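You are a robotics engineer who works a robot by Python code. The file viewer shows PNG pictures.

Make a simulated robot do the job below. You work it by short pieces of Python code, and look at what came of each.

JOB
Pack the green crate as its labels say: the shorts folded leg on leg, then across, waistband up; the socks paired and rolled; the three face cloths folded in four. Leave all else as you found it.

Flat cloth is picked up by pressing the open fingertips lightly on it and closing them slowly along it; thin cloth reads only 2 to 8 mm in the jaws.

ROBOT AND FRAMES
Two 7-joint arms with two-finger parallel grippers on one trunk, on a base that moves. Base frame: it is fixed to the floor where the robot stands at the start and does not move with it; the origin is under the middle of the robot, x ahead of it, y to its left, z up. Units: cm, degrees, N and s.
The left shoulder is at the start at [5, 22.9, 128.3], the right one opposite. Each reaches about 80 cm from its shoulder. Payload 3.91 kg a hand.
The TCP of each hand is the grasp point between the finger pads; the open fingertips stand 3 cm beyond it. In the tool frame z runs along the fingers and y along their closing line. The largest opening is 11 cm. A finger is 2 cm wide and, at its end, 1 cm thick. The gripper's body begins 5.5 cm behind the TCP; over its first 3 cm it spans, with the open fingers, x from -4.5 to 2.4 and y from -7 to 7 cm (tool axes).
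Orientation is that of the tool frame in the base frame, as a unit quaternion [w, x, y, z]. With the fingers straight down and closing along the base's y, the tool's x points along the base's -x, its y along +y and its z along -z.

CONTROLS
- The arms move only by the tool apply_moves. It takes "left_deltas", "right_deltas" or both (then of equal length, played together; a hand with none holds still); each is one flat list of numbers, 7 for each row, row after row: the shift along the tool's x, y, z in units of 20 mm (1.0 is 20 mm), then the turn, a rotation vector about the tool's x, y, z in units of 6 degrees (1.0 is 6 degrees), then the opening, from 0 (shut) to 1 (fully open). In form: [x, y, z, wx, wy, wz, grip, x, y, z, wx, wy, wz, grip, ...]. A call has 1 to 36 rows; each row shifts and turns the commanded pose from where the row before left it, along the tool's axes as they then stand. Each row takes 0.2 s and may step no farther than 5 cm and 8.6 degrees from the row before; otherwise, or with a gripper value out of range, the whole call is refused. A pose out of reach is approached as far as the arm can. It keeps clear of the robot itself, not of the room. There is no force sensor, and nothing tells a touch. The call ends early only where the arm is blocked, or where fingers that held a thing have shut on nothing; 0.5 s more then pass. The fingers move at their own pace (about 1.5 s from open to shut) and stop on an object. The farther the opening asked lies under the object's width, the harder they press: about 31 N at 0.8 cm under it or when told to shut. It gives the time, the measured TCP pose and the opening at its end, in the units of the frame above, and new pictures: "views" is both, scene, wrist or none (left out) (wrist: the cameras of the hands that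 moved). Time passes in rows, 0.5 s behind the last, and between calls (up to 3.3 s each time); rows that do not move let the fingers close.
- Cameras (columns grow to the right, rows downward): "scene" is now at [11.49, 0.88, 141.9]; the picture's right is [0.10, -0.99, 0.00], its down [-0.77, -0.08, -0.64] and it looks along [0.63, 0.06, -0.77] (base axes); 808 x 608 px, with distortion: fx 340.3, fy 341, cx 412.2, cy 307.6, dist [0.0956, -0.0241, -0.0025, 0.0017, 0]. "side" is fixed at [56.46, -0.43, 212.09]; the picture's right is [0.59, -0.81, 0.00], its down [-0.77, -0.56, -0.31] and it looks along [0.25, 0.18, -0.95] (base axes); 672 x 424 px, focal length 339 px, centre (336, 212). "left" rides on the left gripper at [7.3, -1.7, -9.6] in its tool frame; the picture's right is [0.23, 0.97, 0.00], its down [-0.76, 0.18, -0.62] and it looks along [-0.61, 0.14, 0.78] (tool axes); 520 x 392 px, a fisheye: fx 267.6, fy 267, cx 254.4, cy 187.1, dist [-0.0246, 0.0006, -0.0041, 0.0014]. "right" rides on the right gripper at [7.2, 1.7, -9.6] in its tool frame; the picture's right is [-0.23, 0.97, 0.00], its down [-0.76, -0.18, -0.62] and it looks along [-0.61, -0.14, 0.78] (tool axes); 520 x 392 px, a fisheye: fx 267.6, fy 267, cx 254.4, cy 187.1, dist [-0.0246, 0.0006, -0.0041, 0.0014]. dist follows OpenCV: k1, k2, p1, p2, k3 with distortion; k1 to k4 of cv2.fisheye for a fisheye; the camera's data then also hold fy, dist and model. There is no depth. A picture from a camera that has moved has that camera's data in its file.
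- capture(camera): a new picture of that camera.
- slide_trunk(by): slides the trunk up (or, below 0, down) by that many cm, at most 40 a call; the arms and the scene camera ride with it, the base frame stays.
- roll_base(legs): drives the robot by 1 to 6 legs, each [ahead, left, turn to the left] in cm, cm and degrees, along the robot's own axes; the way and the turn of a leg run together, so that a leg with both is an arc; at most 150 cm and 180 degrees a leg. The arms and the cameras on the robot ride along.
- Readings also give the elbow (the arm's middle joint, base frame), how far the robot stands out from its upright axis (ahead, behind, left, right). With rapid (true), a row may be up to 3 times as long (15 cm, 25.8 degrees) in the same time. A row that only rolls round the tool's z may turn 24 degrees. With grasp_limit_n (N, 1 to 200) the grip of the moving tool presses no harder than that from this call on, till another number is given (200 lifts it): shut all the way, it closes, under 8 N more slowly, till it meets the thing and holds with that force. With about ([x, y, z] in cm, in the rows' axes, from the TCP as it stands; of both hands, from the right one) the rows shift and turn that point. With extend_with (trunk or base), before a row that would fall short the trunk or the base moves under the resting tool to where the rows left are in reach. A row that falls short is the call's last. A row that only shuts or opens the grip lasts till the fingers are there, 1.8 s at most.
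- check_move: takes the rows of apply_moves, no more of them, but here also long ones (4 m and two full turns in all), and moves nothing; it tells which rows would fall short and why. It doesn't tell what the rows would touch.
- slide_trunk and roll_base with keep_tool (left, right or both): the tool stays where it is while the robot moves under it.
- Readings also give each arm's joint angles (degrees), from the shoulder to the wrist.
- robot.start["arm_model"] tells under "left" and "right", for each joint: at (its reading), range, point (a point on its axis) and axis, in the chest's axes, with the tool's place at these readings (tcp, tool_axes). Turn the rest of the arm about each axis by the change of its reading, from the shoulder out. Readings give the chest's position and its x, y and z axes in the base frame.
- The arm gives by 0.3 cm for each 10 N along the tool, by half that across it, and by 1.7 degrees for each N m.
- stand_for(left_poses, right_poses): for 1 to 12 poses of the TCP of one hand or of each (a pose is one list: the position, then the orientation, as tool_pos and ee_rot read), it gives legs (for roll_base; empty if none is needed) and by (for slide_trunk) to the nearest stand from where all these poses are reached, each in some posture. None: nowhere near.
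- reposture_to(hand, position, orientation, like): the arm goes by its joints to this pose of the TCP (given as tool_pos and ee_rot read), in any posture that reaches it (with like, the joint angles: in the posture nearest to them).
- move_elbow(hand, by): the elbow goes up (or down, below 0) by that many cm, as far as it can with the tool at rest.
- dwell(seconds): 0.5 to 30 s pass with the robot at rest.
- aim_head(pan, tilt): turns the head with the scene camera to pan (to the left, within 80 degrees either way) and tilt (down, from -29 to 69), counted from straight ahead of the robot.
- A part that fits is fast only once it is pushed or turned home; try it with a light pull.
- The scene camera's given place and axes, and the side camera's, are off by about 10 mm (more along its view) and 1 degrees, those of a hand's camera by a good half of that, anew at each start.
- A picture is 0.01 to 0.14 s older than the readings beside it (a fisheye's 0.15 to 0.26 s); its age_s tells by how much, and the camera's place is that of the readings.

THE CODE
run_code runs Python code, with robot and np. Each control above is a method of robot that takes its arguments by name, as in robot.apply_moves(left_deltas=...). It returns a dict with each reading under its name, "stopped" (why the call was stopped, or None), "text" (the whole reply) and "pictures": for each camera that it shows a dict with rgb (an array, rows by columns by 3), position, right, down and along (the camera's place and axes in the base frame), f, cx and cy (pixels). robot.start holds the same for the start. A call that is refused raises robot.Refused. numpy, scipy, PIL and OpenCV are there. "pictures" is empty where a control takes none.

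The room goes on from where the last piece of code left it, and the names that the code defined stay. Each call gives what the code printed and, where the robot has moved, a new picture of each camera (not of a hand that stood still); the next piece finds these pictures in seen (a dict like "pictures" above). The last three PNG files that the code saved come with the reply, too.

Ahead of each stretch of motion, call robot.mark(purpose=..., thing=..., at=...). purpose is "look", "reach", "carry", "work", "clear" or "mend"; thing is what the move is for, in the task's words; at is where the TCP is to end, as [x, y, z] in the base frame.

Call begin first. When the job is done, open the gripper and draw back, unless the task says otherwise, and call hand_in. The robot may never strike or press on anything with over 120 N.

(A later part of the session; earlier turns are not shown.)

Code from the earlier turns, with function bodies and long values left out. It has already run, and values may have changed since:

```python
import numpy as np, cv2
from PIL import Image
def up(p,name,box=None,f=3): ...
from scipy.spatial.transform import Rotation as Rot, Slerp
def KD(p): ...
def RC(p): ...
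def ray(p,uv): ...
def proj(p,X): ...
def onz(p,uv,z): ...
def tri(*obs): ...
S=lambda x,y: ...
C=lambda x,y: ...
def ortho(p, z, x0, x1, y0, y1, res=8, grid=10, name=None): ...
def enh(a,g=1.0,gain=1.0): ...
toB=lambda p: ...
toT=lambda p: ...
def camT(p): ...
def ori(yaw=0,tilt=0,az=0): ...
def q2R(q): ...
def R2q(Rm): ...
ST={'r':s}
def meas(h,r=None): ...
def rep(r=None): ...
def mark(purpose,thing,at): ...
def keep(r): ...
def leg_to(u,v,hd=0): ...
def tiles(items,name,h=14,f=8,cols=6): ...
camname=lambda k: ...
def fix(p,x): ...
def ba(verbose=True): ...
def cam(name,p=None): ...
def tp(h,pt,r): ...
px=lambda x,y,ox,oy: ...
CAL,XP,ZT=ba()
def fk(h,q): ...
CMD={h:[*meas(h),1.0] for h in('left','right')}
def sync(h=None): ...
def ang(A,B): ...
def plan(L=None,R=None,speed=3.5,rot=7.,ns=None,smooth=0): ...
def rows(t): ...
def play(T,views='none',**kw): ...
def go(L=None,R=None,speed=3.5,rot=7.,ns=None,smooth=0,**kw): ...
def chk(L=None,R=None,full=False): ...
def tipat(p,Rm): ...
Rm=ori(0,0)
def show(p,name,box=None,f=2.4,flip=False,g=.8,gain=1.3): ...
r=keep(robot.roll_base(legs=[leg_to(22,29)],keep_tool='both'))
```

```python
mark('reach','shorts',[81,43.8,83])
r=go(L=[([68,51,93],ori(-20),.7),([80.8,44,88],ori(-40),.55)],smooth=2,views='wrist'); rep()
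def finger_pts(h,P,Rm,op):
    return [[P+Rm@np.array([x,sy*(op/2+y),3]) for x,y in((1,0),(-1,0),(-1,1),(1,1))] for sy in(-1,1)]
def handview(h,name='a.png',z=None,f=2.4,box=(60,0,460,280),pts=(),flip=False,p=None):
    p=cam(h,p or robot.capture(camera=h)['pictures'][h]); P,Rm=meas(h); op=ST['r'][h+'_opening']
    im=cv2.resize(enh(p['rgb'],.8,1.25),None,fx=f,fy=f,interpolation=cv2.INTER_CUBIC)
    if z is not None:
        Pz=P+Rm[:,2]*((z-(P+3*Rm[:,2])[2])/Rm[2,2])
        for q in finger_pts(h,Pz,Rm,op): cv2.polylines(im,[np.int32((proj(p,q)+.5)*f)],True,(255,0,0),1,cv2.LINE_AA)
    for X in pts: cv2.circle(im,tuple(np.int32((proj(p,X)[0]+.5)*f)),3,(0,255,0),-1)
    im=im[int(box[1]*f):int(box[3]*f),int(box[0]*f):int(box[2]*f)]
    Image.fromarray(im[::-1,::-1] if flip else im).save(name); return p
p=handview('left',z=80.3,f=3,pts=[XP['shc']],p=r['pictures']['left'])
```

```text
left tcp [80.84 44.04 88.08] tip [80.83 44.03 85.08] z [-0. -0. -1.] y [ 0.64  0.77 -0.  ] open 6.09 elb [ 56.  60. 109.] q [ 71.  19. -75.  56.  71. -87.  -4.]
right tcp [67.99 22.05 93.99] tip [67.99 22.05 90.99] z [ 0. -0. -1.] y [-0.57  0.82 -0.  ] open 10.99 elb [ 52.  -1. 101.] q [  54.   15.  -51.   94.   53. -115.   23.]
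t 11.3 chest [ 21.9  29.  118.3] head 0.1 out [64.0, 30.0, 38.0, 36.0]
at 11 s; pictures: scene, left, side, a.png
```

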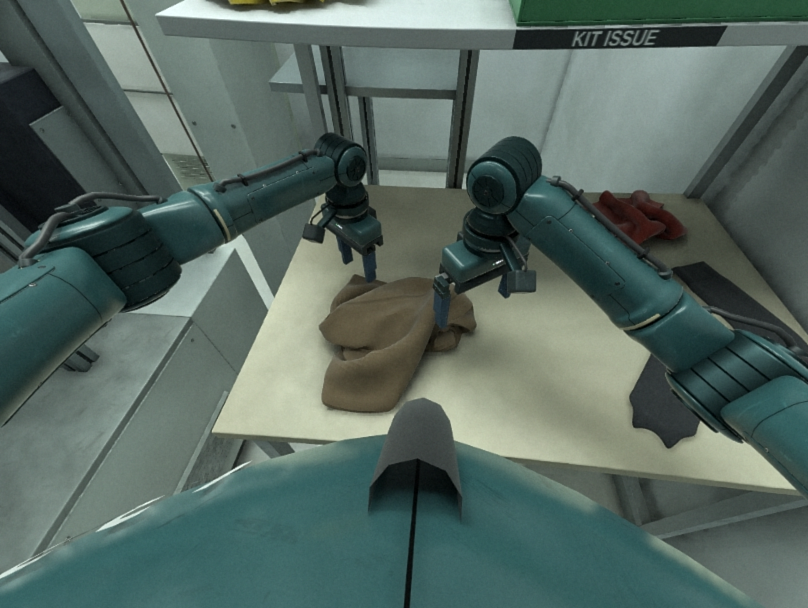

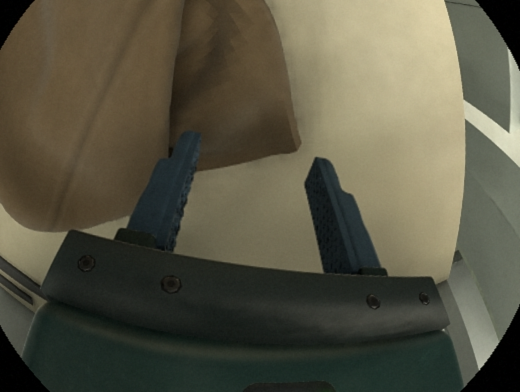

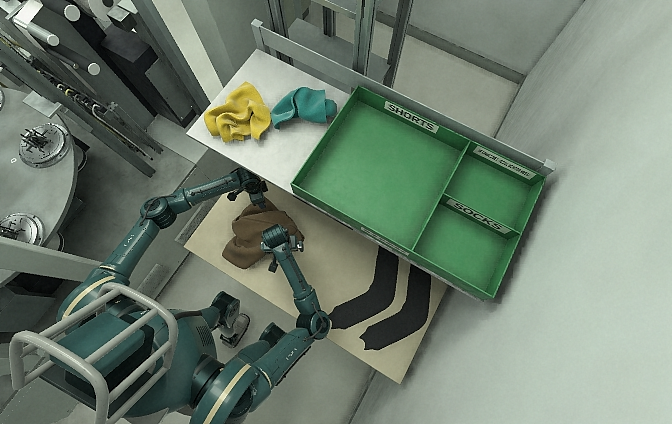

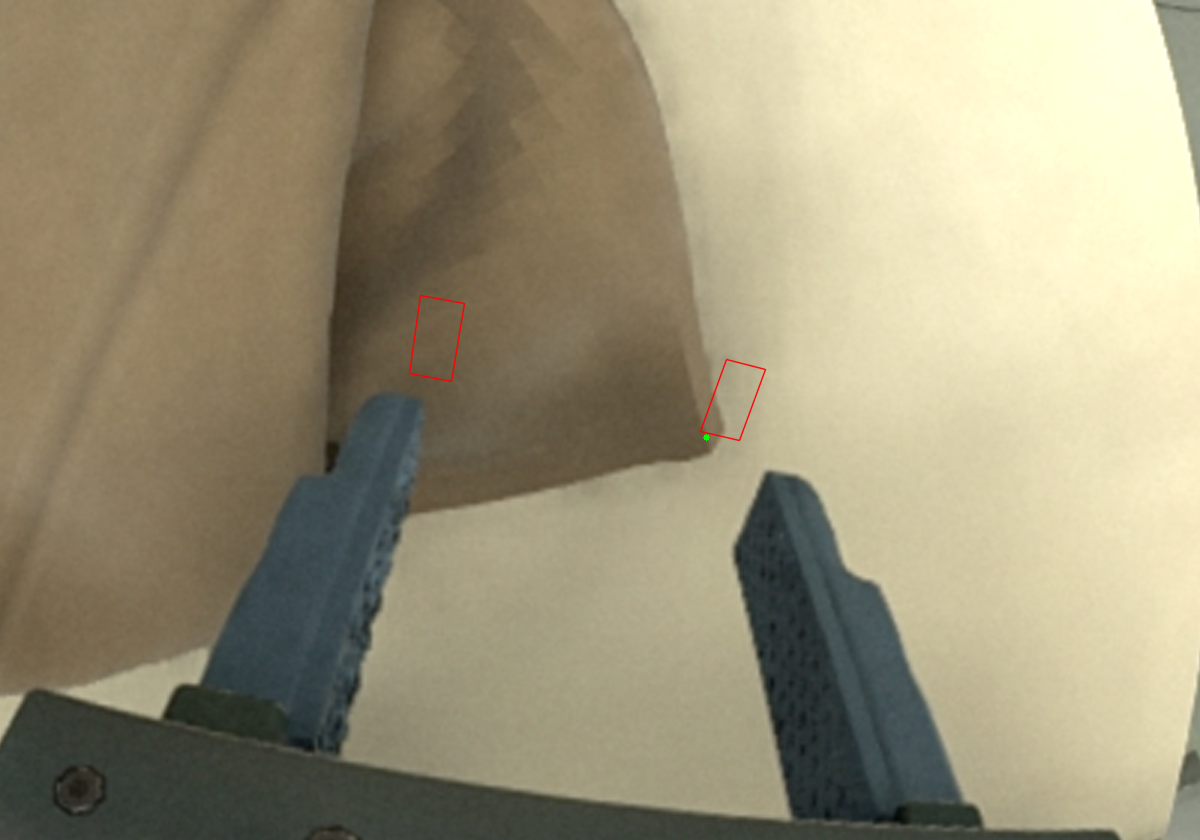

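```python
Rm=CMD['left'][1]; p0=np.array([80.8,44,0])+Rm[:,0]*.5+Rm[:,1]*.2
r=go(L=[([p0[0],p0[1],84],None,None),([p0[0],p0[1],82.5],None,None)],speed=[2.5,.8],views='wrist'); rep(); print(CMD['left'][0])
p=handview('left',z=79.8,f=3,p=r['pictures']['left'])
```

```text
!! None {'left': np.float64(1.2170424257764008)} 
 clock: 12.5
left_tool_pos: [75.95, 52.1, 83.71]
left_ee_rot: [0.0, 0.295, 0.955, -0.008]
left_opening: 6.06
left_joint angles: [68.0, 17.5, -76.7, 51.4, 70.7, -81.7, -7.1]
left_elbow: [49.02, 64.4, 107.49]
right_tool_pos: [65.39, 28.57, 94.03]
right_ee_rot: [0.0, -0.346, 0.938, -0.001]
right_opening: 10.99
right_joint angles: [53.3, 15.1, -51.1, 94.2, 52.8, -115.1, 23.1]
right_elbow: [51.8, 4.5, 101.31]
left joints allow a turn about the tool's z of: [160.0, -180.0]
trunk travel left (down, up): [-40.3, 10.0]
robot x, y, heading: [19.03, 31.04, 5.7]
stands out: [64.0, 30.0, 37.0, 36.0]
chest p
Traceback (most recent call last):
  File "code15", line 3, in <module>
    r=go(L=[([p0[0],p0[1],84],None,None),([p0[0],p0[1],82.5],None,None)],speed=[2.5,.8],views='wrist'); rep(); print(CMD['left'][0])
  File "code11", line 49, in go
    def go(L=None,R=None,speed=3.5,rot=7.,ns=None,smooth=0,**kw): return play(plan(L,R,speed,rot,ns,smooth),**kw)
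                                                                         ~~~~^^^^^^^^^^^^^^^^^^^^^^^^^^^^^^^^^^^^
  File "code11", line 46, in play
    raise RuntimeError('move fell short')
RuntimeError: move fell short
at 13 s; pictures: scene, left, side
```

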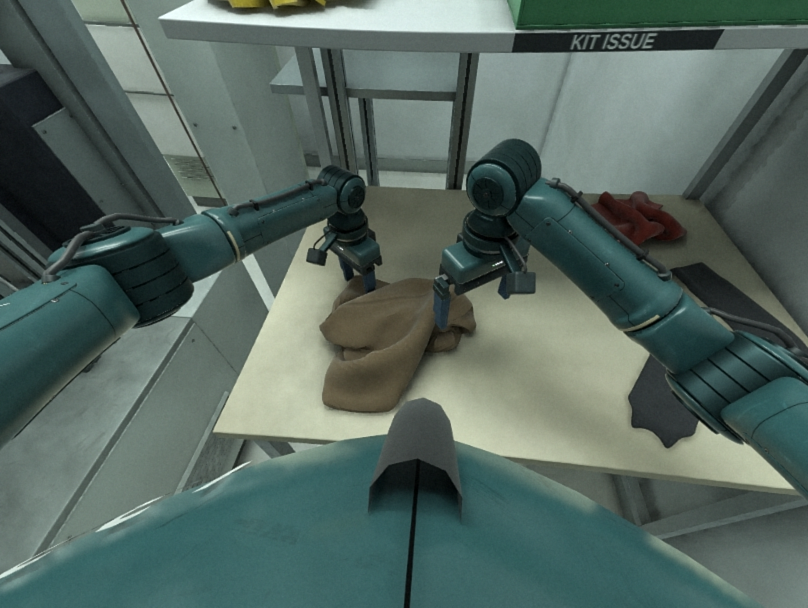

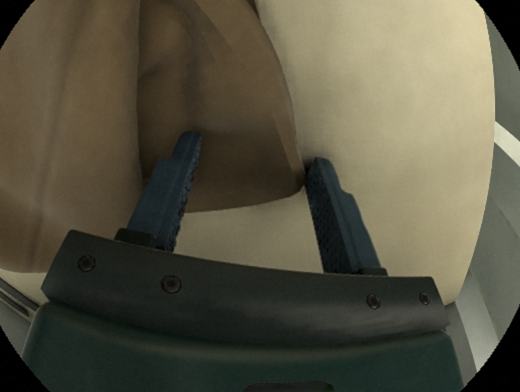

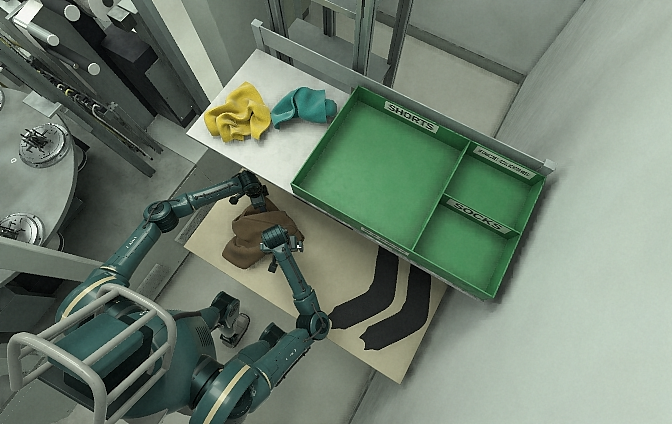

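```python
print(ST['r']['text'])
r=keep(robot.apply_moves(left_deltas=[0,0,-.4,0,0,0,.55],views='wrist')); rep()
p=handview('left',z=80.2,f=3,p=r['pictures']['left'])
```

```text
clock: 12.5
left_tool_pos: [75.95, 52.1, 83.71]
left_ee_rot: [0.0, 0.295, 0.955, -0.008]
left_opening: 6.06
left_joint angles: [68.0, 17.5, -76.7, 51.4, 70.7, -81.7, -7.1]
left_elbow: [49.02, 64.4, 107.49]
right_tool_pos: [65.39, 28.57, 94.03]
right_ee_rot: [0.0, -0.346, 0.938, -0.001]
right_opening: 10.99
right_joint angles: [53.3, 15.1, -51.1, 94.2, 52.8, -115.1, 23.1]
right_elbow: [51.8, 4.5, 101.31]
left joints allow a turn about the tool's z of: [160.0, -180.0]
trunk travel left (down, up): [-40.3, 10.0]
robot x, y, heading: [19.03, 31.04, 5.7]
stands out: [64.0, 30.0, 37.0, 36.0]
chest position: [18.82, 30.93, 118.42]
chest axes: [[0.9953, 0.0963, 0.002], [-0.0963, 0.9953, 0.0002], [-0.0019, -0.0004, 1.0]]
head pan, tilt: [5.8, 50.6]
left tcp [80.68 44.44 83.75] tip [80.66 44.4  80.75] z [-0.01 -0.01 -1.  ] y [ 0.64  0.77 -0.01] open 6.09 elb [ 55.  59. 107.] q [ 68.  18. -77.  52.  71. -82.  -7.]
right tcp [67.93 22.01 93.95] tip [67.93 22.   90.95] z [ 0. -0. -1.] y [-0.57  0.82 -0.  ] open 10.99 elb [ 52.  -1. 101.] q [  53.   15.  -51.   94.   53. -115.   23.]
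t 13.0 chest [ 21.8  29.  118.4] head 0.1 out [64.0, 30.0, 37.0, 36.0]
at 13 s; pictures: scene, side, a.png
```

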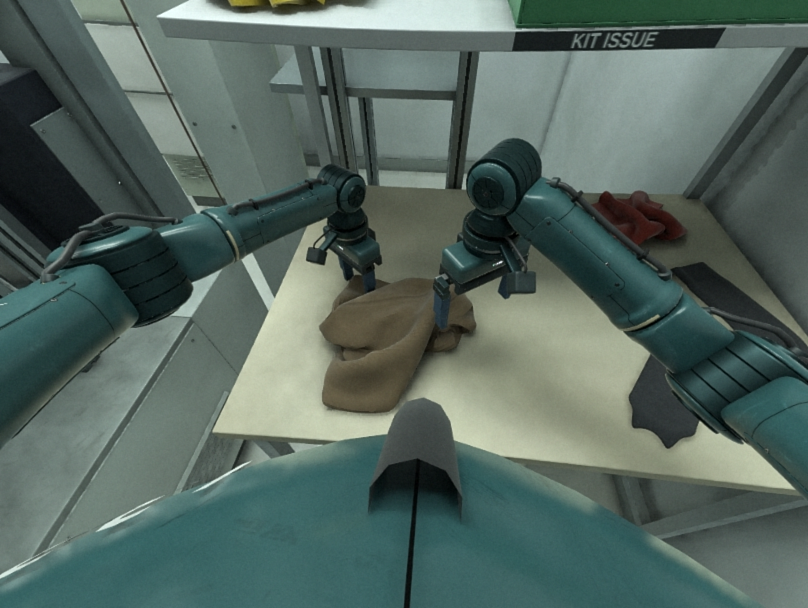

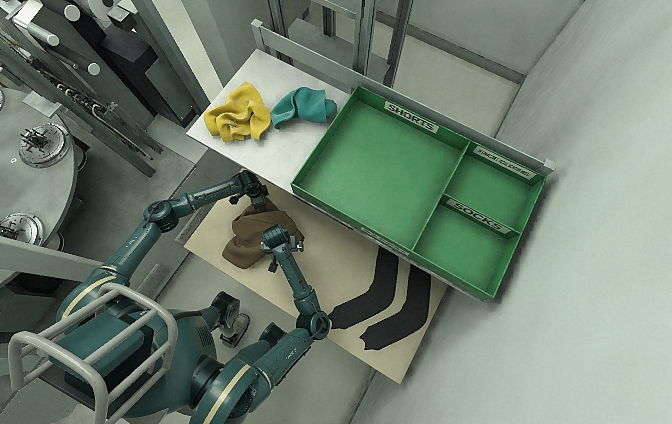

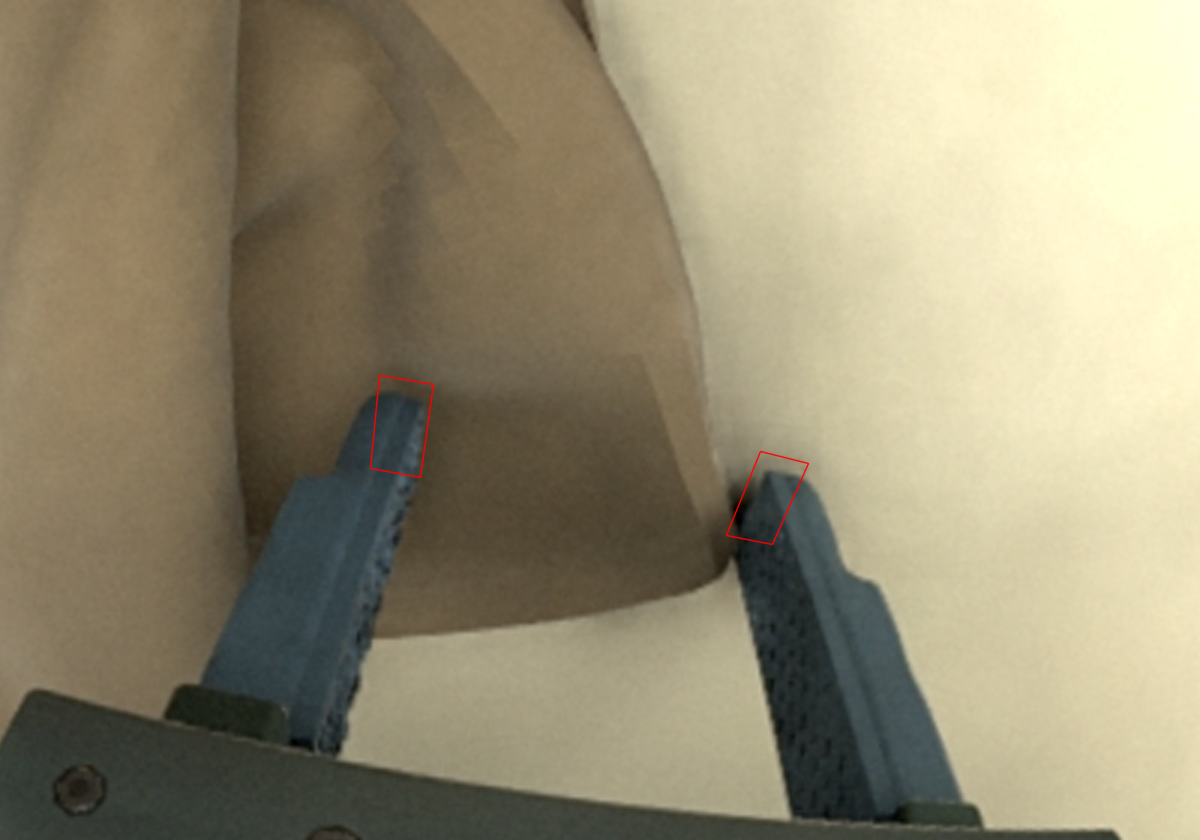

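```python
CMD['left']=[np.array([p0[0],p0[1],83.3]),Rm,.55]
r=go(L=[(None,None,.15),(None,None,0),(None,None,0)],ns=[7,1,2],views='wrist'); rep()
show(r['pictures']['left'],'a.png',(120,40,400,270),3.5)
r=go(L=[(CMD['left'][0]+[0,0,4],None,0)],speed=1.5,views='wrist'); rep()
show(r['pictures']['left'],'b.png',(120,40,400,270),3.5)
```

```text
left tcp [80.57 44.21 83.74] tip [80.56 44.18 80.74] z [-0.   -0.01 -1.  ] y [ 0.65  0.76 -0.01] open 0.78 elb [ 55.  59. 107.] q [ 68.  18. -77.  53.  70. -82.  -6.]
right tcp [67.92 21.99 94.01] tip [67.92 21.98 91.01] z [ 0. -0. -1.] y [-0.57  0.82 -0.  ] open 10.99 elb [ 52.  -1. 101.] q [  53.   15.  -51.   94.   53. -115.   23.]
t 21.4 chest [ 21.8  28.9 118.4] head 0.1 out [64.0, 30.0, 37.0, 36.0]
left tcp [80.62 44.54 87.33] tip [80.6  44.54 84.33] z [-0.01  0.   -1.  ] y [ 0.64  0.77 -0.  ] open 0.35 elb [ 55.  60. 109.] q [ 71.  20. -76.  57.  71. -87.  -4.]
right tcp [67.99 22.03 94.01] tip [68.   22.02 91.01] z [ 0. -0. -1.] y [-0.57  0.82 -0.  ] open 10.99 elb [ 52.  -1. 101.] q [  53.   15.  -51.   94.   53. -115.   23.]
t 22.7 chest [ 21.9  29.  118.4] head 0.1 out [64.0, 30.0, 38.0, 36.0]
at 23 s; pictures: scene, left, side, a.png, b.png
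```

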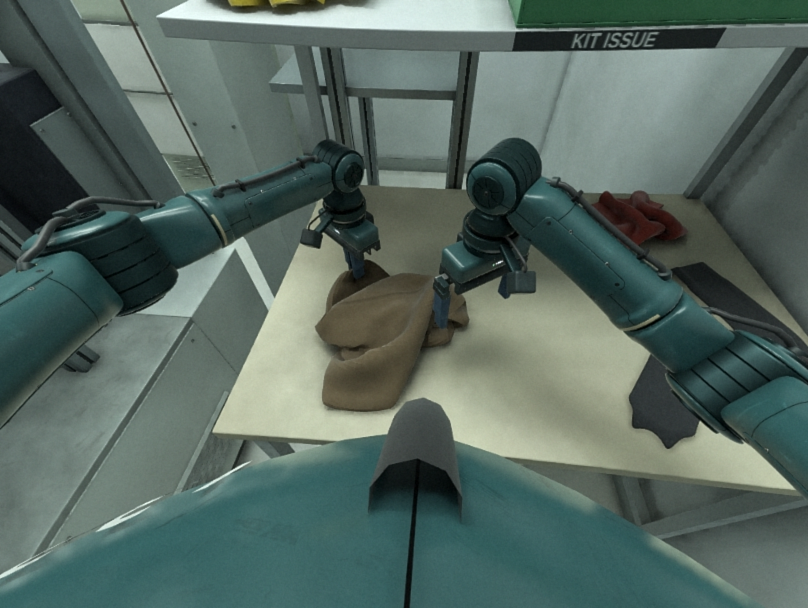

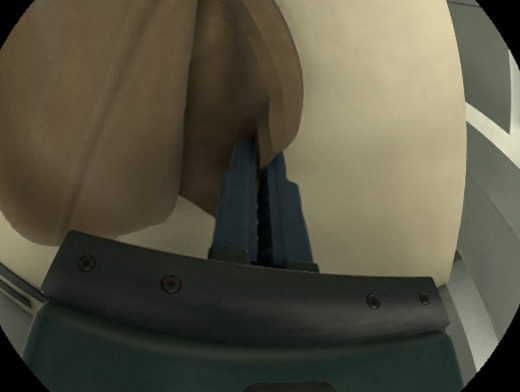

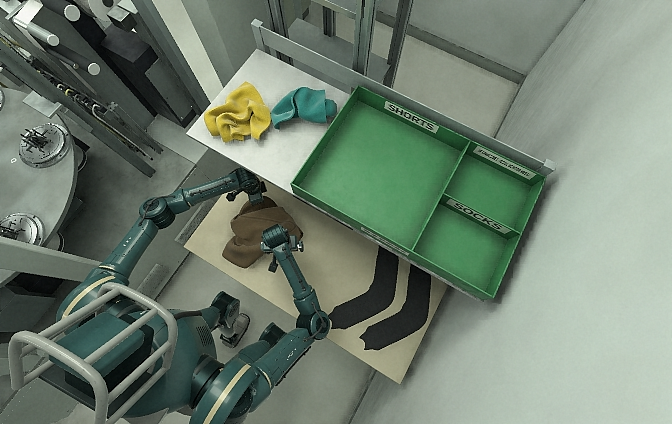

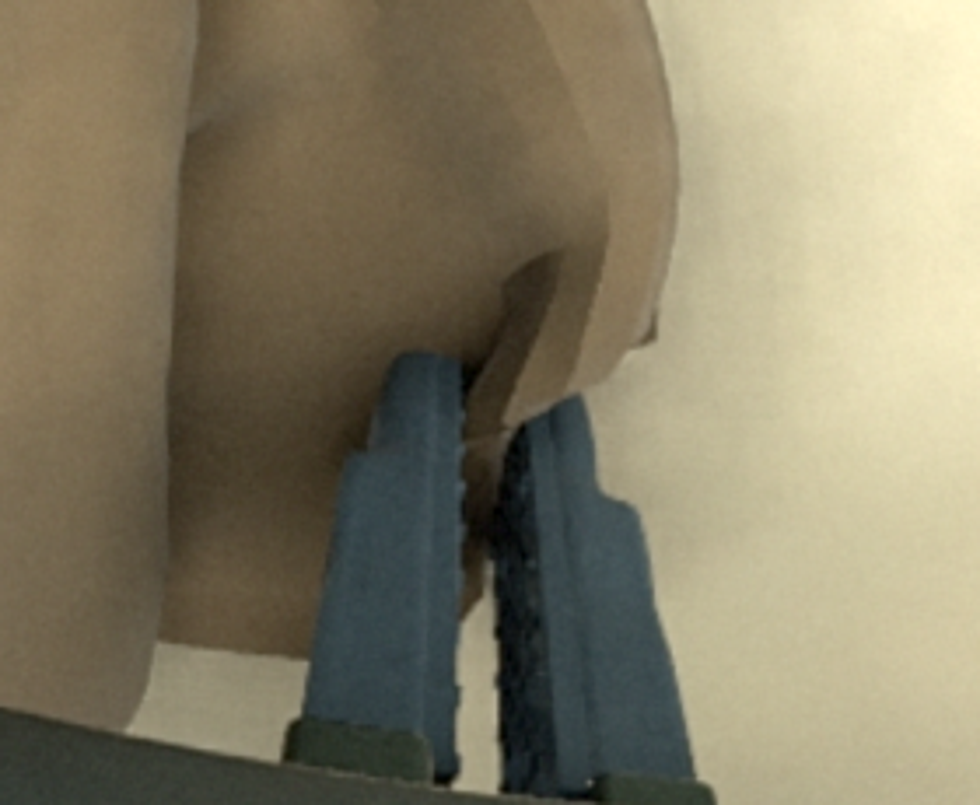

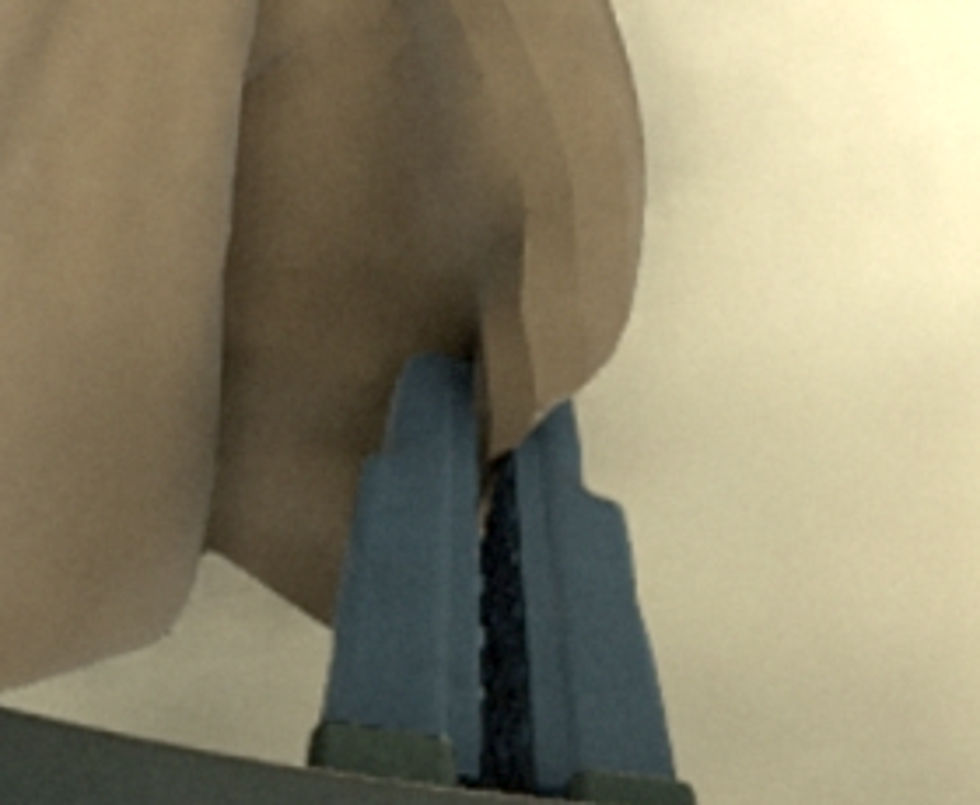

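```python
Lw=[([72,44,94],ori(-40,10,-40),0),([64,40,110],ori(-40,40,-40),0),([62,37,132],ori(-40,70,-40),0)]
Rw=[([66,13,95],ori(35,10,35),1),([63,8,95],ori(45,25,45),1),([60,8,95],ori(50,35,50),1)]
chk(L=Lw,R=Rw)
```

```text
every row is in reach
at 23 s; pictures: scene, side
```

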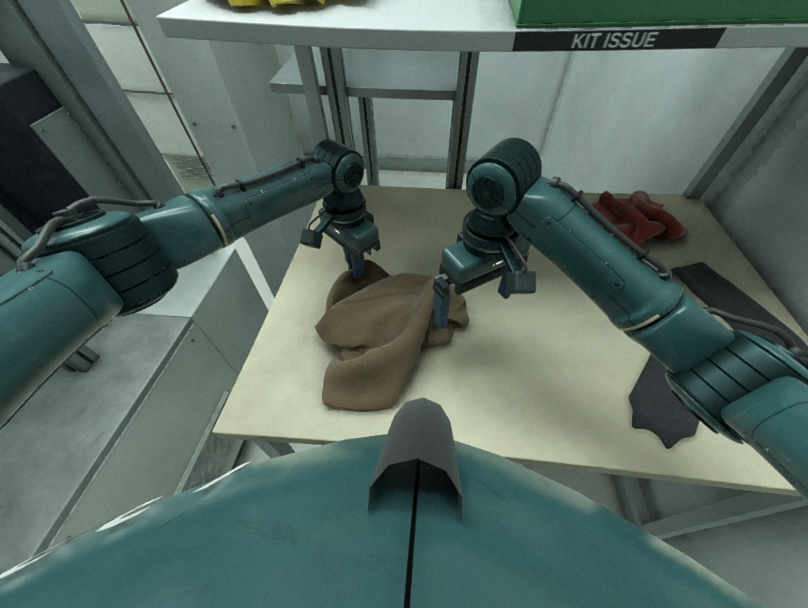

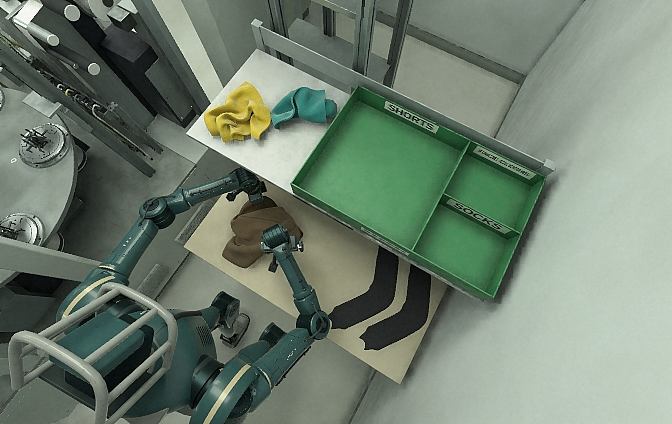

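```python
Lw=[([78.5,43.5,92.5],ori(-40,20,-40),0),([72,41,103],ori(-40,42,-40),0),([67,39,117],ori(-40,58,-40),0),([64,37,133],ori(-40,70,-40),0)]
Rw=[([66,14,95],ori(35,8,35),1),([63,9,95],ori(42,20,42),1),([60,8,95],ori(50,35,50),1),None]
mark('work','shorts',[64,37,133])
r=go(L=Lw,R=Rw,speed=2.5,smooth=2); rep()
```

```text
left tcp [ 64.05  37.02 132.95] tip [ 66.21  35.21 131.92] z [ 0.72 -0.6  -0.34] y [0.64 0.77 0.  ] open 0.35 elb [ 50.  72. 121.] q [ 92.  43. -43. 125.  72. -76.  42.]
right tcp [60.08  7.97 94.93] tip [61.18  9.29 92.47] z [ 0.37  0.44 -0.82] y [-0.77  0.64  0.  ] open 10.99 elb [ 33. -23. 110.] q [ 30.  72. -42. 133.  70. -57.   3.]
t 28.2 chest [ 21.9  28.9 118.3] head 0.1 out [46.0, 30.0, 50.0, 59.0]
at 28 s; pictures: scene, right, left, side
```

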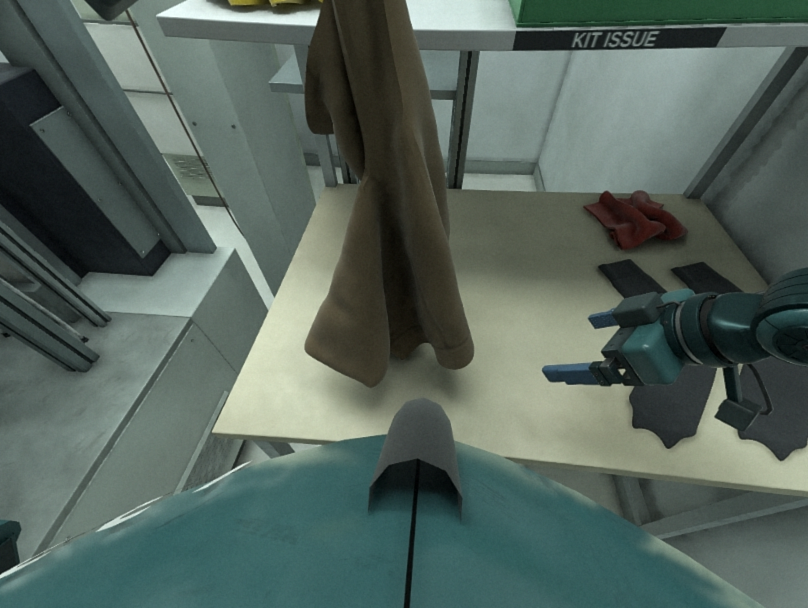

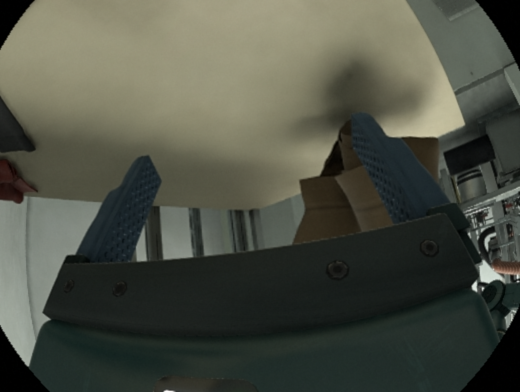

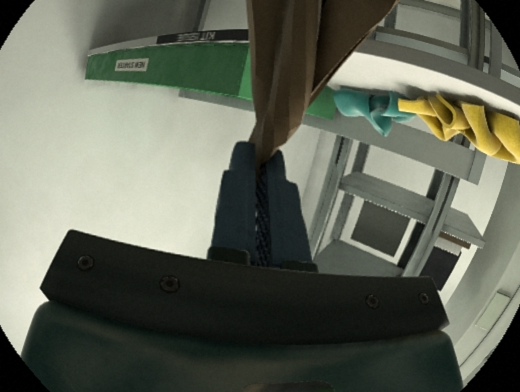

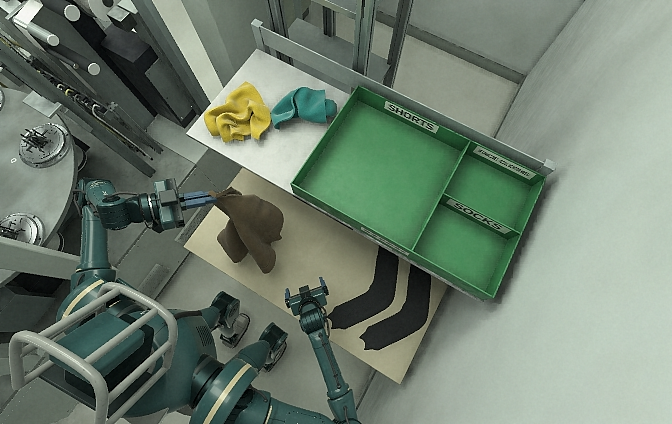

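```python
P2=dict(seen)
show(P2['scene'],'a.png',(270,0,510,410),3,g=.65,gain=1.4)
show(P2['right'],'b.png',(270,90,460,260),6,flip=True,g=.6,gain=1.5)
show(P2['side'],'c.png',(190,170,310,290),8,g=.65,gain=1.4)
```

```text
at 28 s; pictures: a.png, b.png, c.png
```

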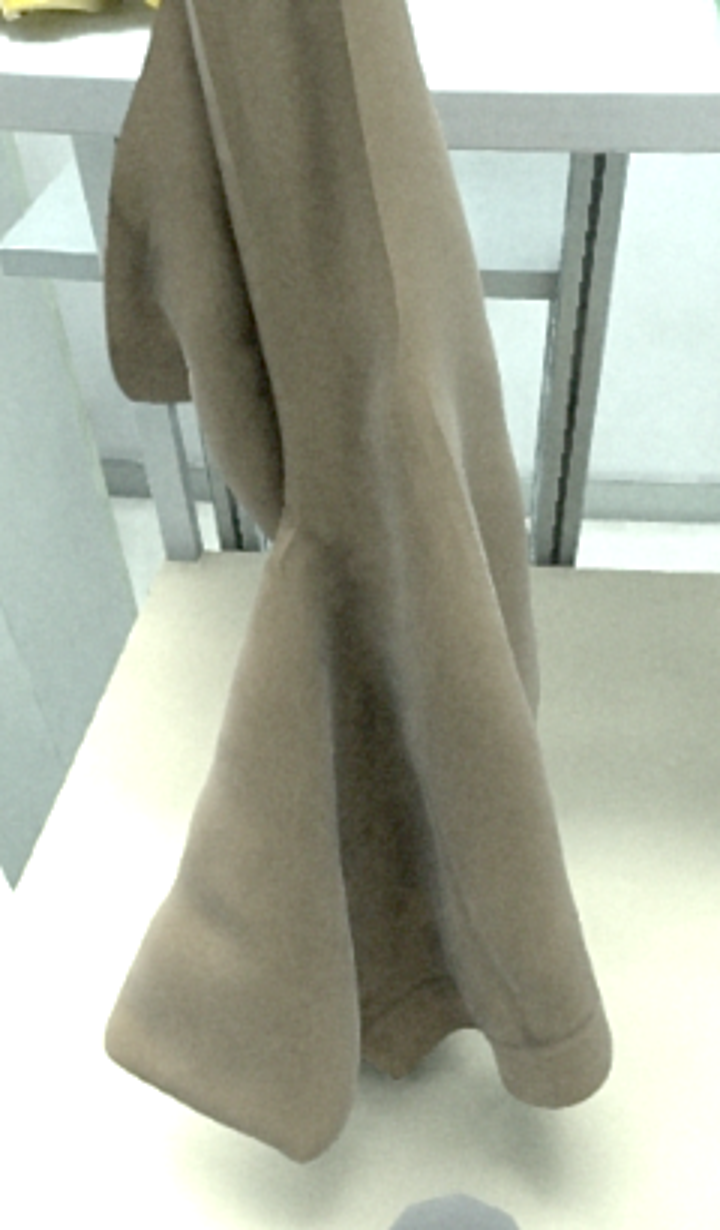

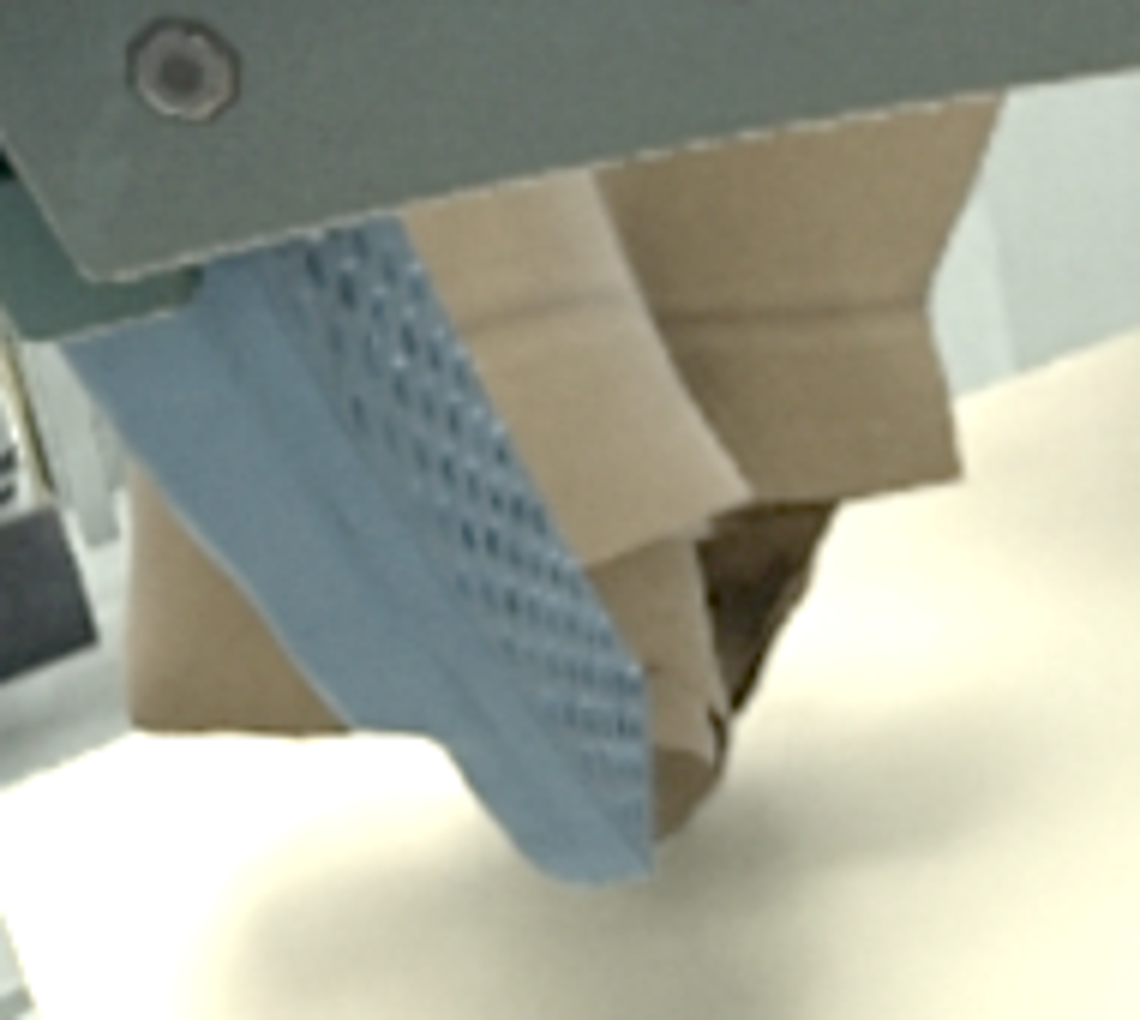

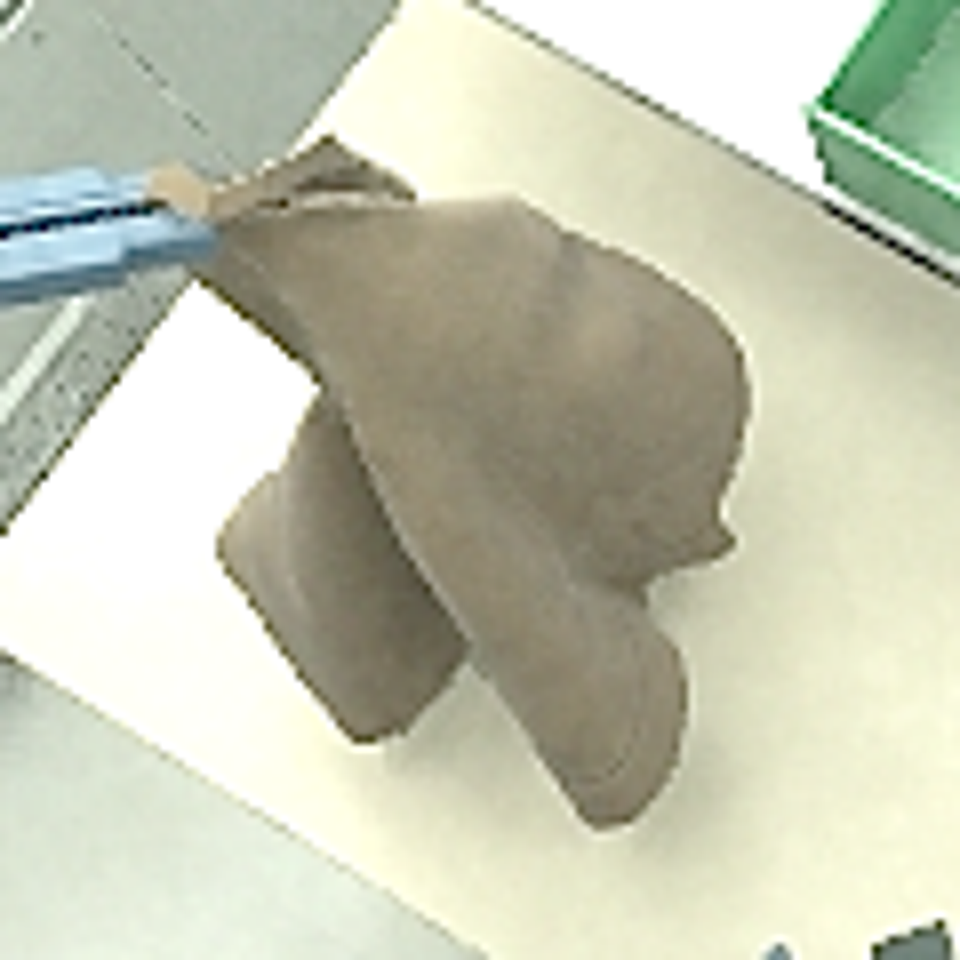

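```python
cs,cd,cr=cam('scene',P2['scene']),cam('side',P2['side']),cam('right',P2['right'])
RZ=lambda x,y:(270+(1140-x)/6-.5,90+(1020-y)/6-.5); SZ=lambda x,y:(190+x/8-.5,170+y/8-.5); CZ=lambda x,y:(270+x/3-.5,y/3-.5)
print('W1',tri((cr,RZ(962,478)),(cd,SZ(738,545))))
print('W1 band',tri((cr,RZ(928,305)),(cd,SZ(718,510))))
print('W2',tri((cs,CZ(400,1080)),(cr,RZ(650,842))))
print('lobe',tri((cs,CZ(612,1050)),(cr,RZ(650,540)),(cd,SZ(680,750))))
print('lobe2',tri((cs,CZ(550,1108)),(cd,SZ(610,830))))
print('hem a',tri((cs,CZ(105,1045)),(cd,SZ(217,548))))
print('hem b',tri((cs,CZ(305,1162)),(cd,SZ(360,745)),(cr,RZ(130,732))))
W1=tri((cr,RZ(962,478)),(cd,SZ(738,545)))[0]; print(proj(cs,W1))
for z in(86,88,90): print(z,onz(cd,[SZ(738,545),SZ(650,585),SZ(645,610),SZ(685,690),SZ(610,830)],z).round(1).tolist())
```

```text
W1 (array([71.48, 26.26, 88.82]), [array([ 0.2, -0. ]), array([ 0.1, -0. ])])
W1 band (array([71.97, 26.98, 92.39]), [array([ 0.4, -0. ]), array([ 0.2, -0. ])])
W2 (array([64.49, 33.01, 80.66]), [array([ 0.8, -4.5]), array([ 3.4, -4.3])])
lobe (array([61.56, 22.35, 90.9 ]), [array([-1.1, -8.6]), array([ 4.4, -7.6]), array([0.1, 1.6])])
lobe2 (array([57.75, 24.47, 88.45]), [array([3.2, 2.4]), array([-0.7, -1.4])])
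hem a (array([58.8 , 46.75, 89.88]), [array([0.7, 0.2]), array([-0.2, -0.2])])
hem b (array([54.75, 36.44, 87.4 ]), [array([ 0.5, -0.2]), array([-0.2, -0.1]), array([ 0.1, -0.3])])
[[446.38 297.55]]
86 [[71.8, 27.0, 86.0], [68.0, 29.5, 86.0], [66.9, 29.0, 86.0], [64.7, 25.3, 86.0], [57.5, 24.6, 86.0]]
88 [[71.6, 26.5, 88.0], [67.8, 29.0, 88.0], [66.7, 28.5, 88.0], [64.6, 24.8, 88.0], [57.5, 24.1, 88.0]]
90 [[71.3, 26.0, 90.0], [67.7, 28.4, 90.0], [66.6, 27.9, 90.0], [64.4, 24.3, 90.0], [57.5, 23.6, 90.0]]
at 28 s; pictures: none, as the robot has not moved
```

```python
RL=ori(-85,70,-85); RR=ori(90,70,90)
Lw=[(tipat([68,36,140],RL),RL,0)]; Rw=[([65.5,16,98],RR,.75)]
c=chk(L=Lw,R=Rw)
if 'every row' in c['text']:
    mark('reach','shorts',[65.5,25,97])
    r=go(L=Lw,R=Rw,speed=2.5,rot=5); r=keep(robot.dwell(seconds=1.5)); rep()
```

```text
every row is in reach
left tcp [ 67.82  38.84 141.01] tip [ 68.08  36.02 140.  ] z [ 0.08 -0.94 -0.34] y [ 1.    0.09 -0.  ] open 0.35 elb [ 54.  66. 122.] q [ 93.  30. -31.  81. 115. -86. -18.]
right tcp [65.51 16.01 97.97] tip [65.51 18.83 96.94] z [ 0.    0.94 -0.34] y [-1.  0. -0.] open 8.21 elb [ 39. -16. 101.] q [ 31.  48. -36. 101. 119. -64. -69.]
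t 35.9 chest [ 21.9  28.9 118.3] head 0.1 out [52.0, 30.0, 44.0, 53.0]
at 36 s; pictures: scene, right, left, side
```

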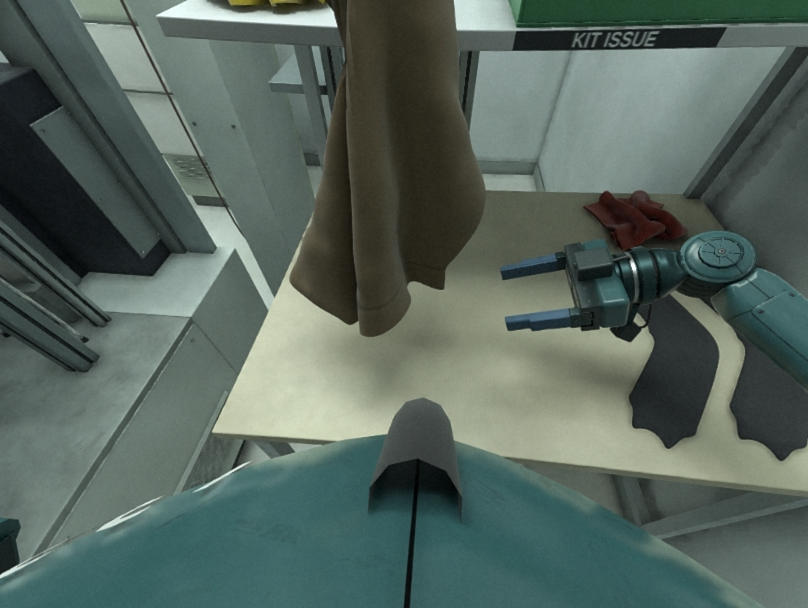

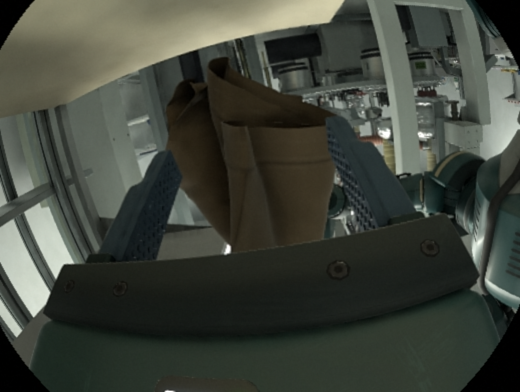

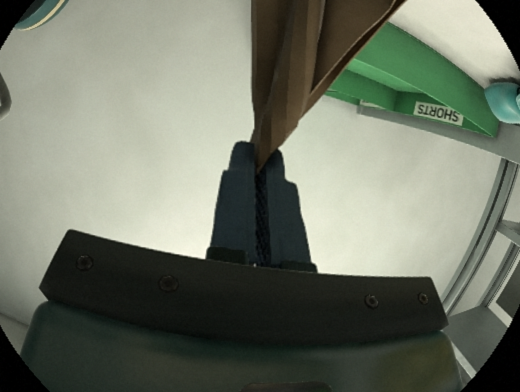

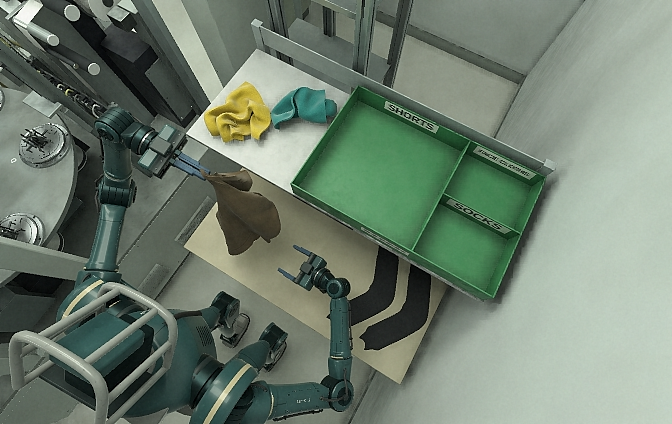

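```python
P3=dict(seen)
def zoom(p,name,box,f,flip=False,g=.65,gain=1.4):
    show(p,name,box,f,flip,g,gain); w,h=int((box[2]-box[0])*f),int((box[3]-box[1])*f)
    if flip: return lambda x,y:(box[0]+(w-x)/f-.5,box[1]+(h-y)/f-.5)
    return lambda x,y:(box[0]+x/f-.5,box[1]+y/f-.5)
CZ=zoom(P3['scene'],'a.png',(280,120,560,350),4)
RZ=zoom(P3['right'],'b.png',(150,40,370,260),4.5,True,.55,1.6)
SZ=zoom(P3['side'],'c.png',(190,160,320,290),7)
cs,cd,cr=cam('scene'),cam('side'),cam('right')
print(tri((cs,(443,290)),(cr,(222,124))))
```

```text
(array([67.81, 27.  , 95.52]), [array([ 1.1, -4. ]), array([ 4.2, -6. ])])
at 36 s; pictures: a.png, b.png, c.png
```

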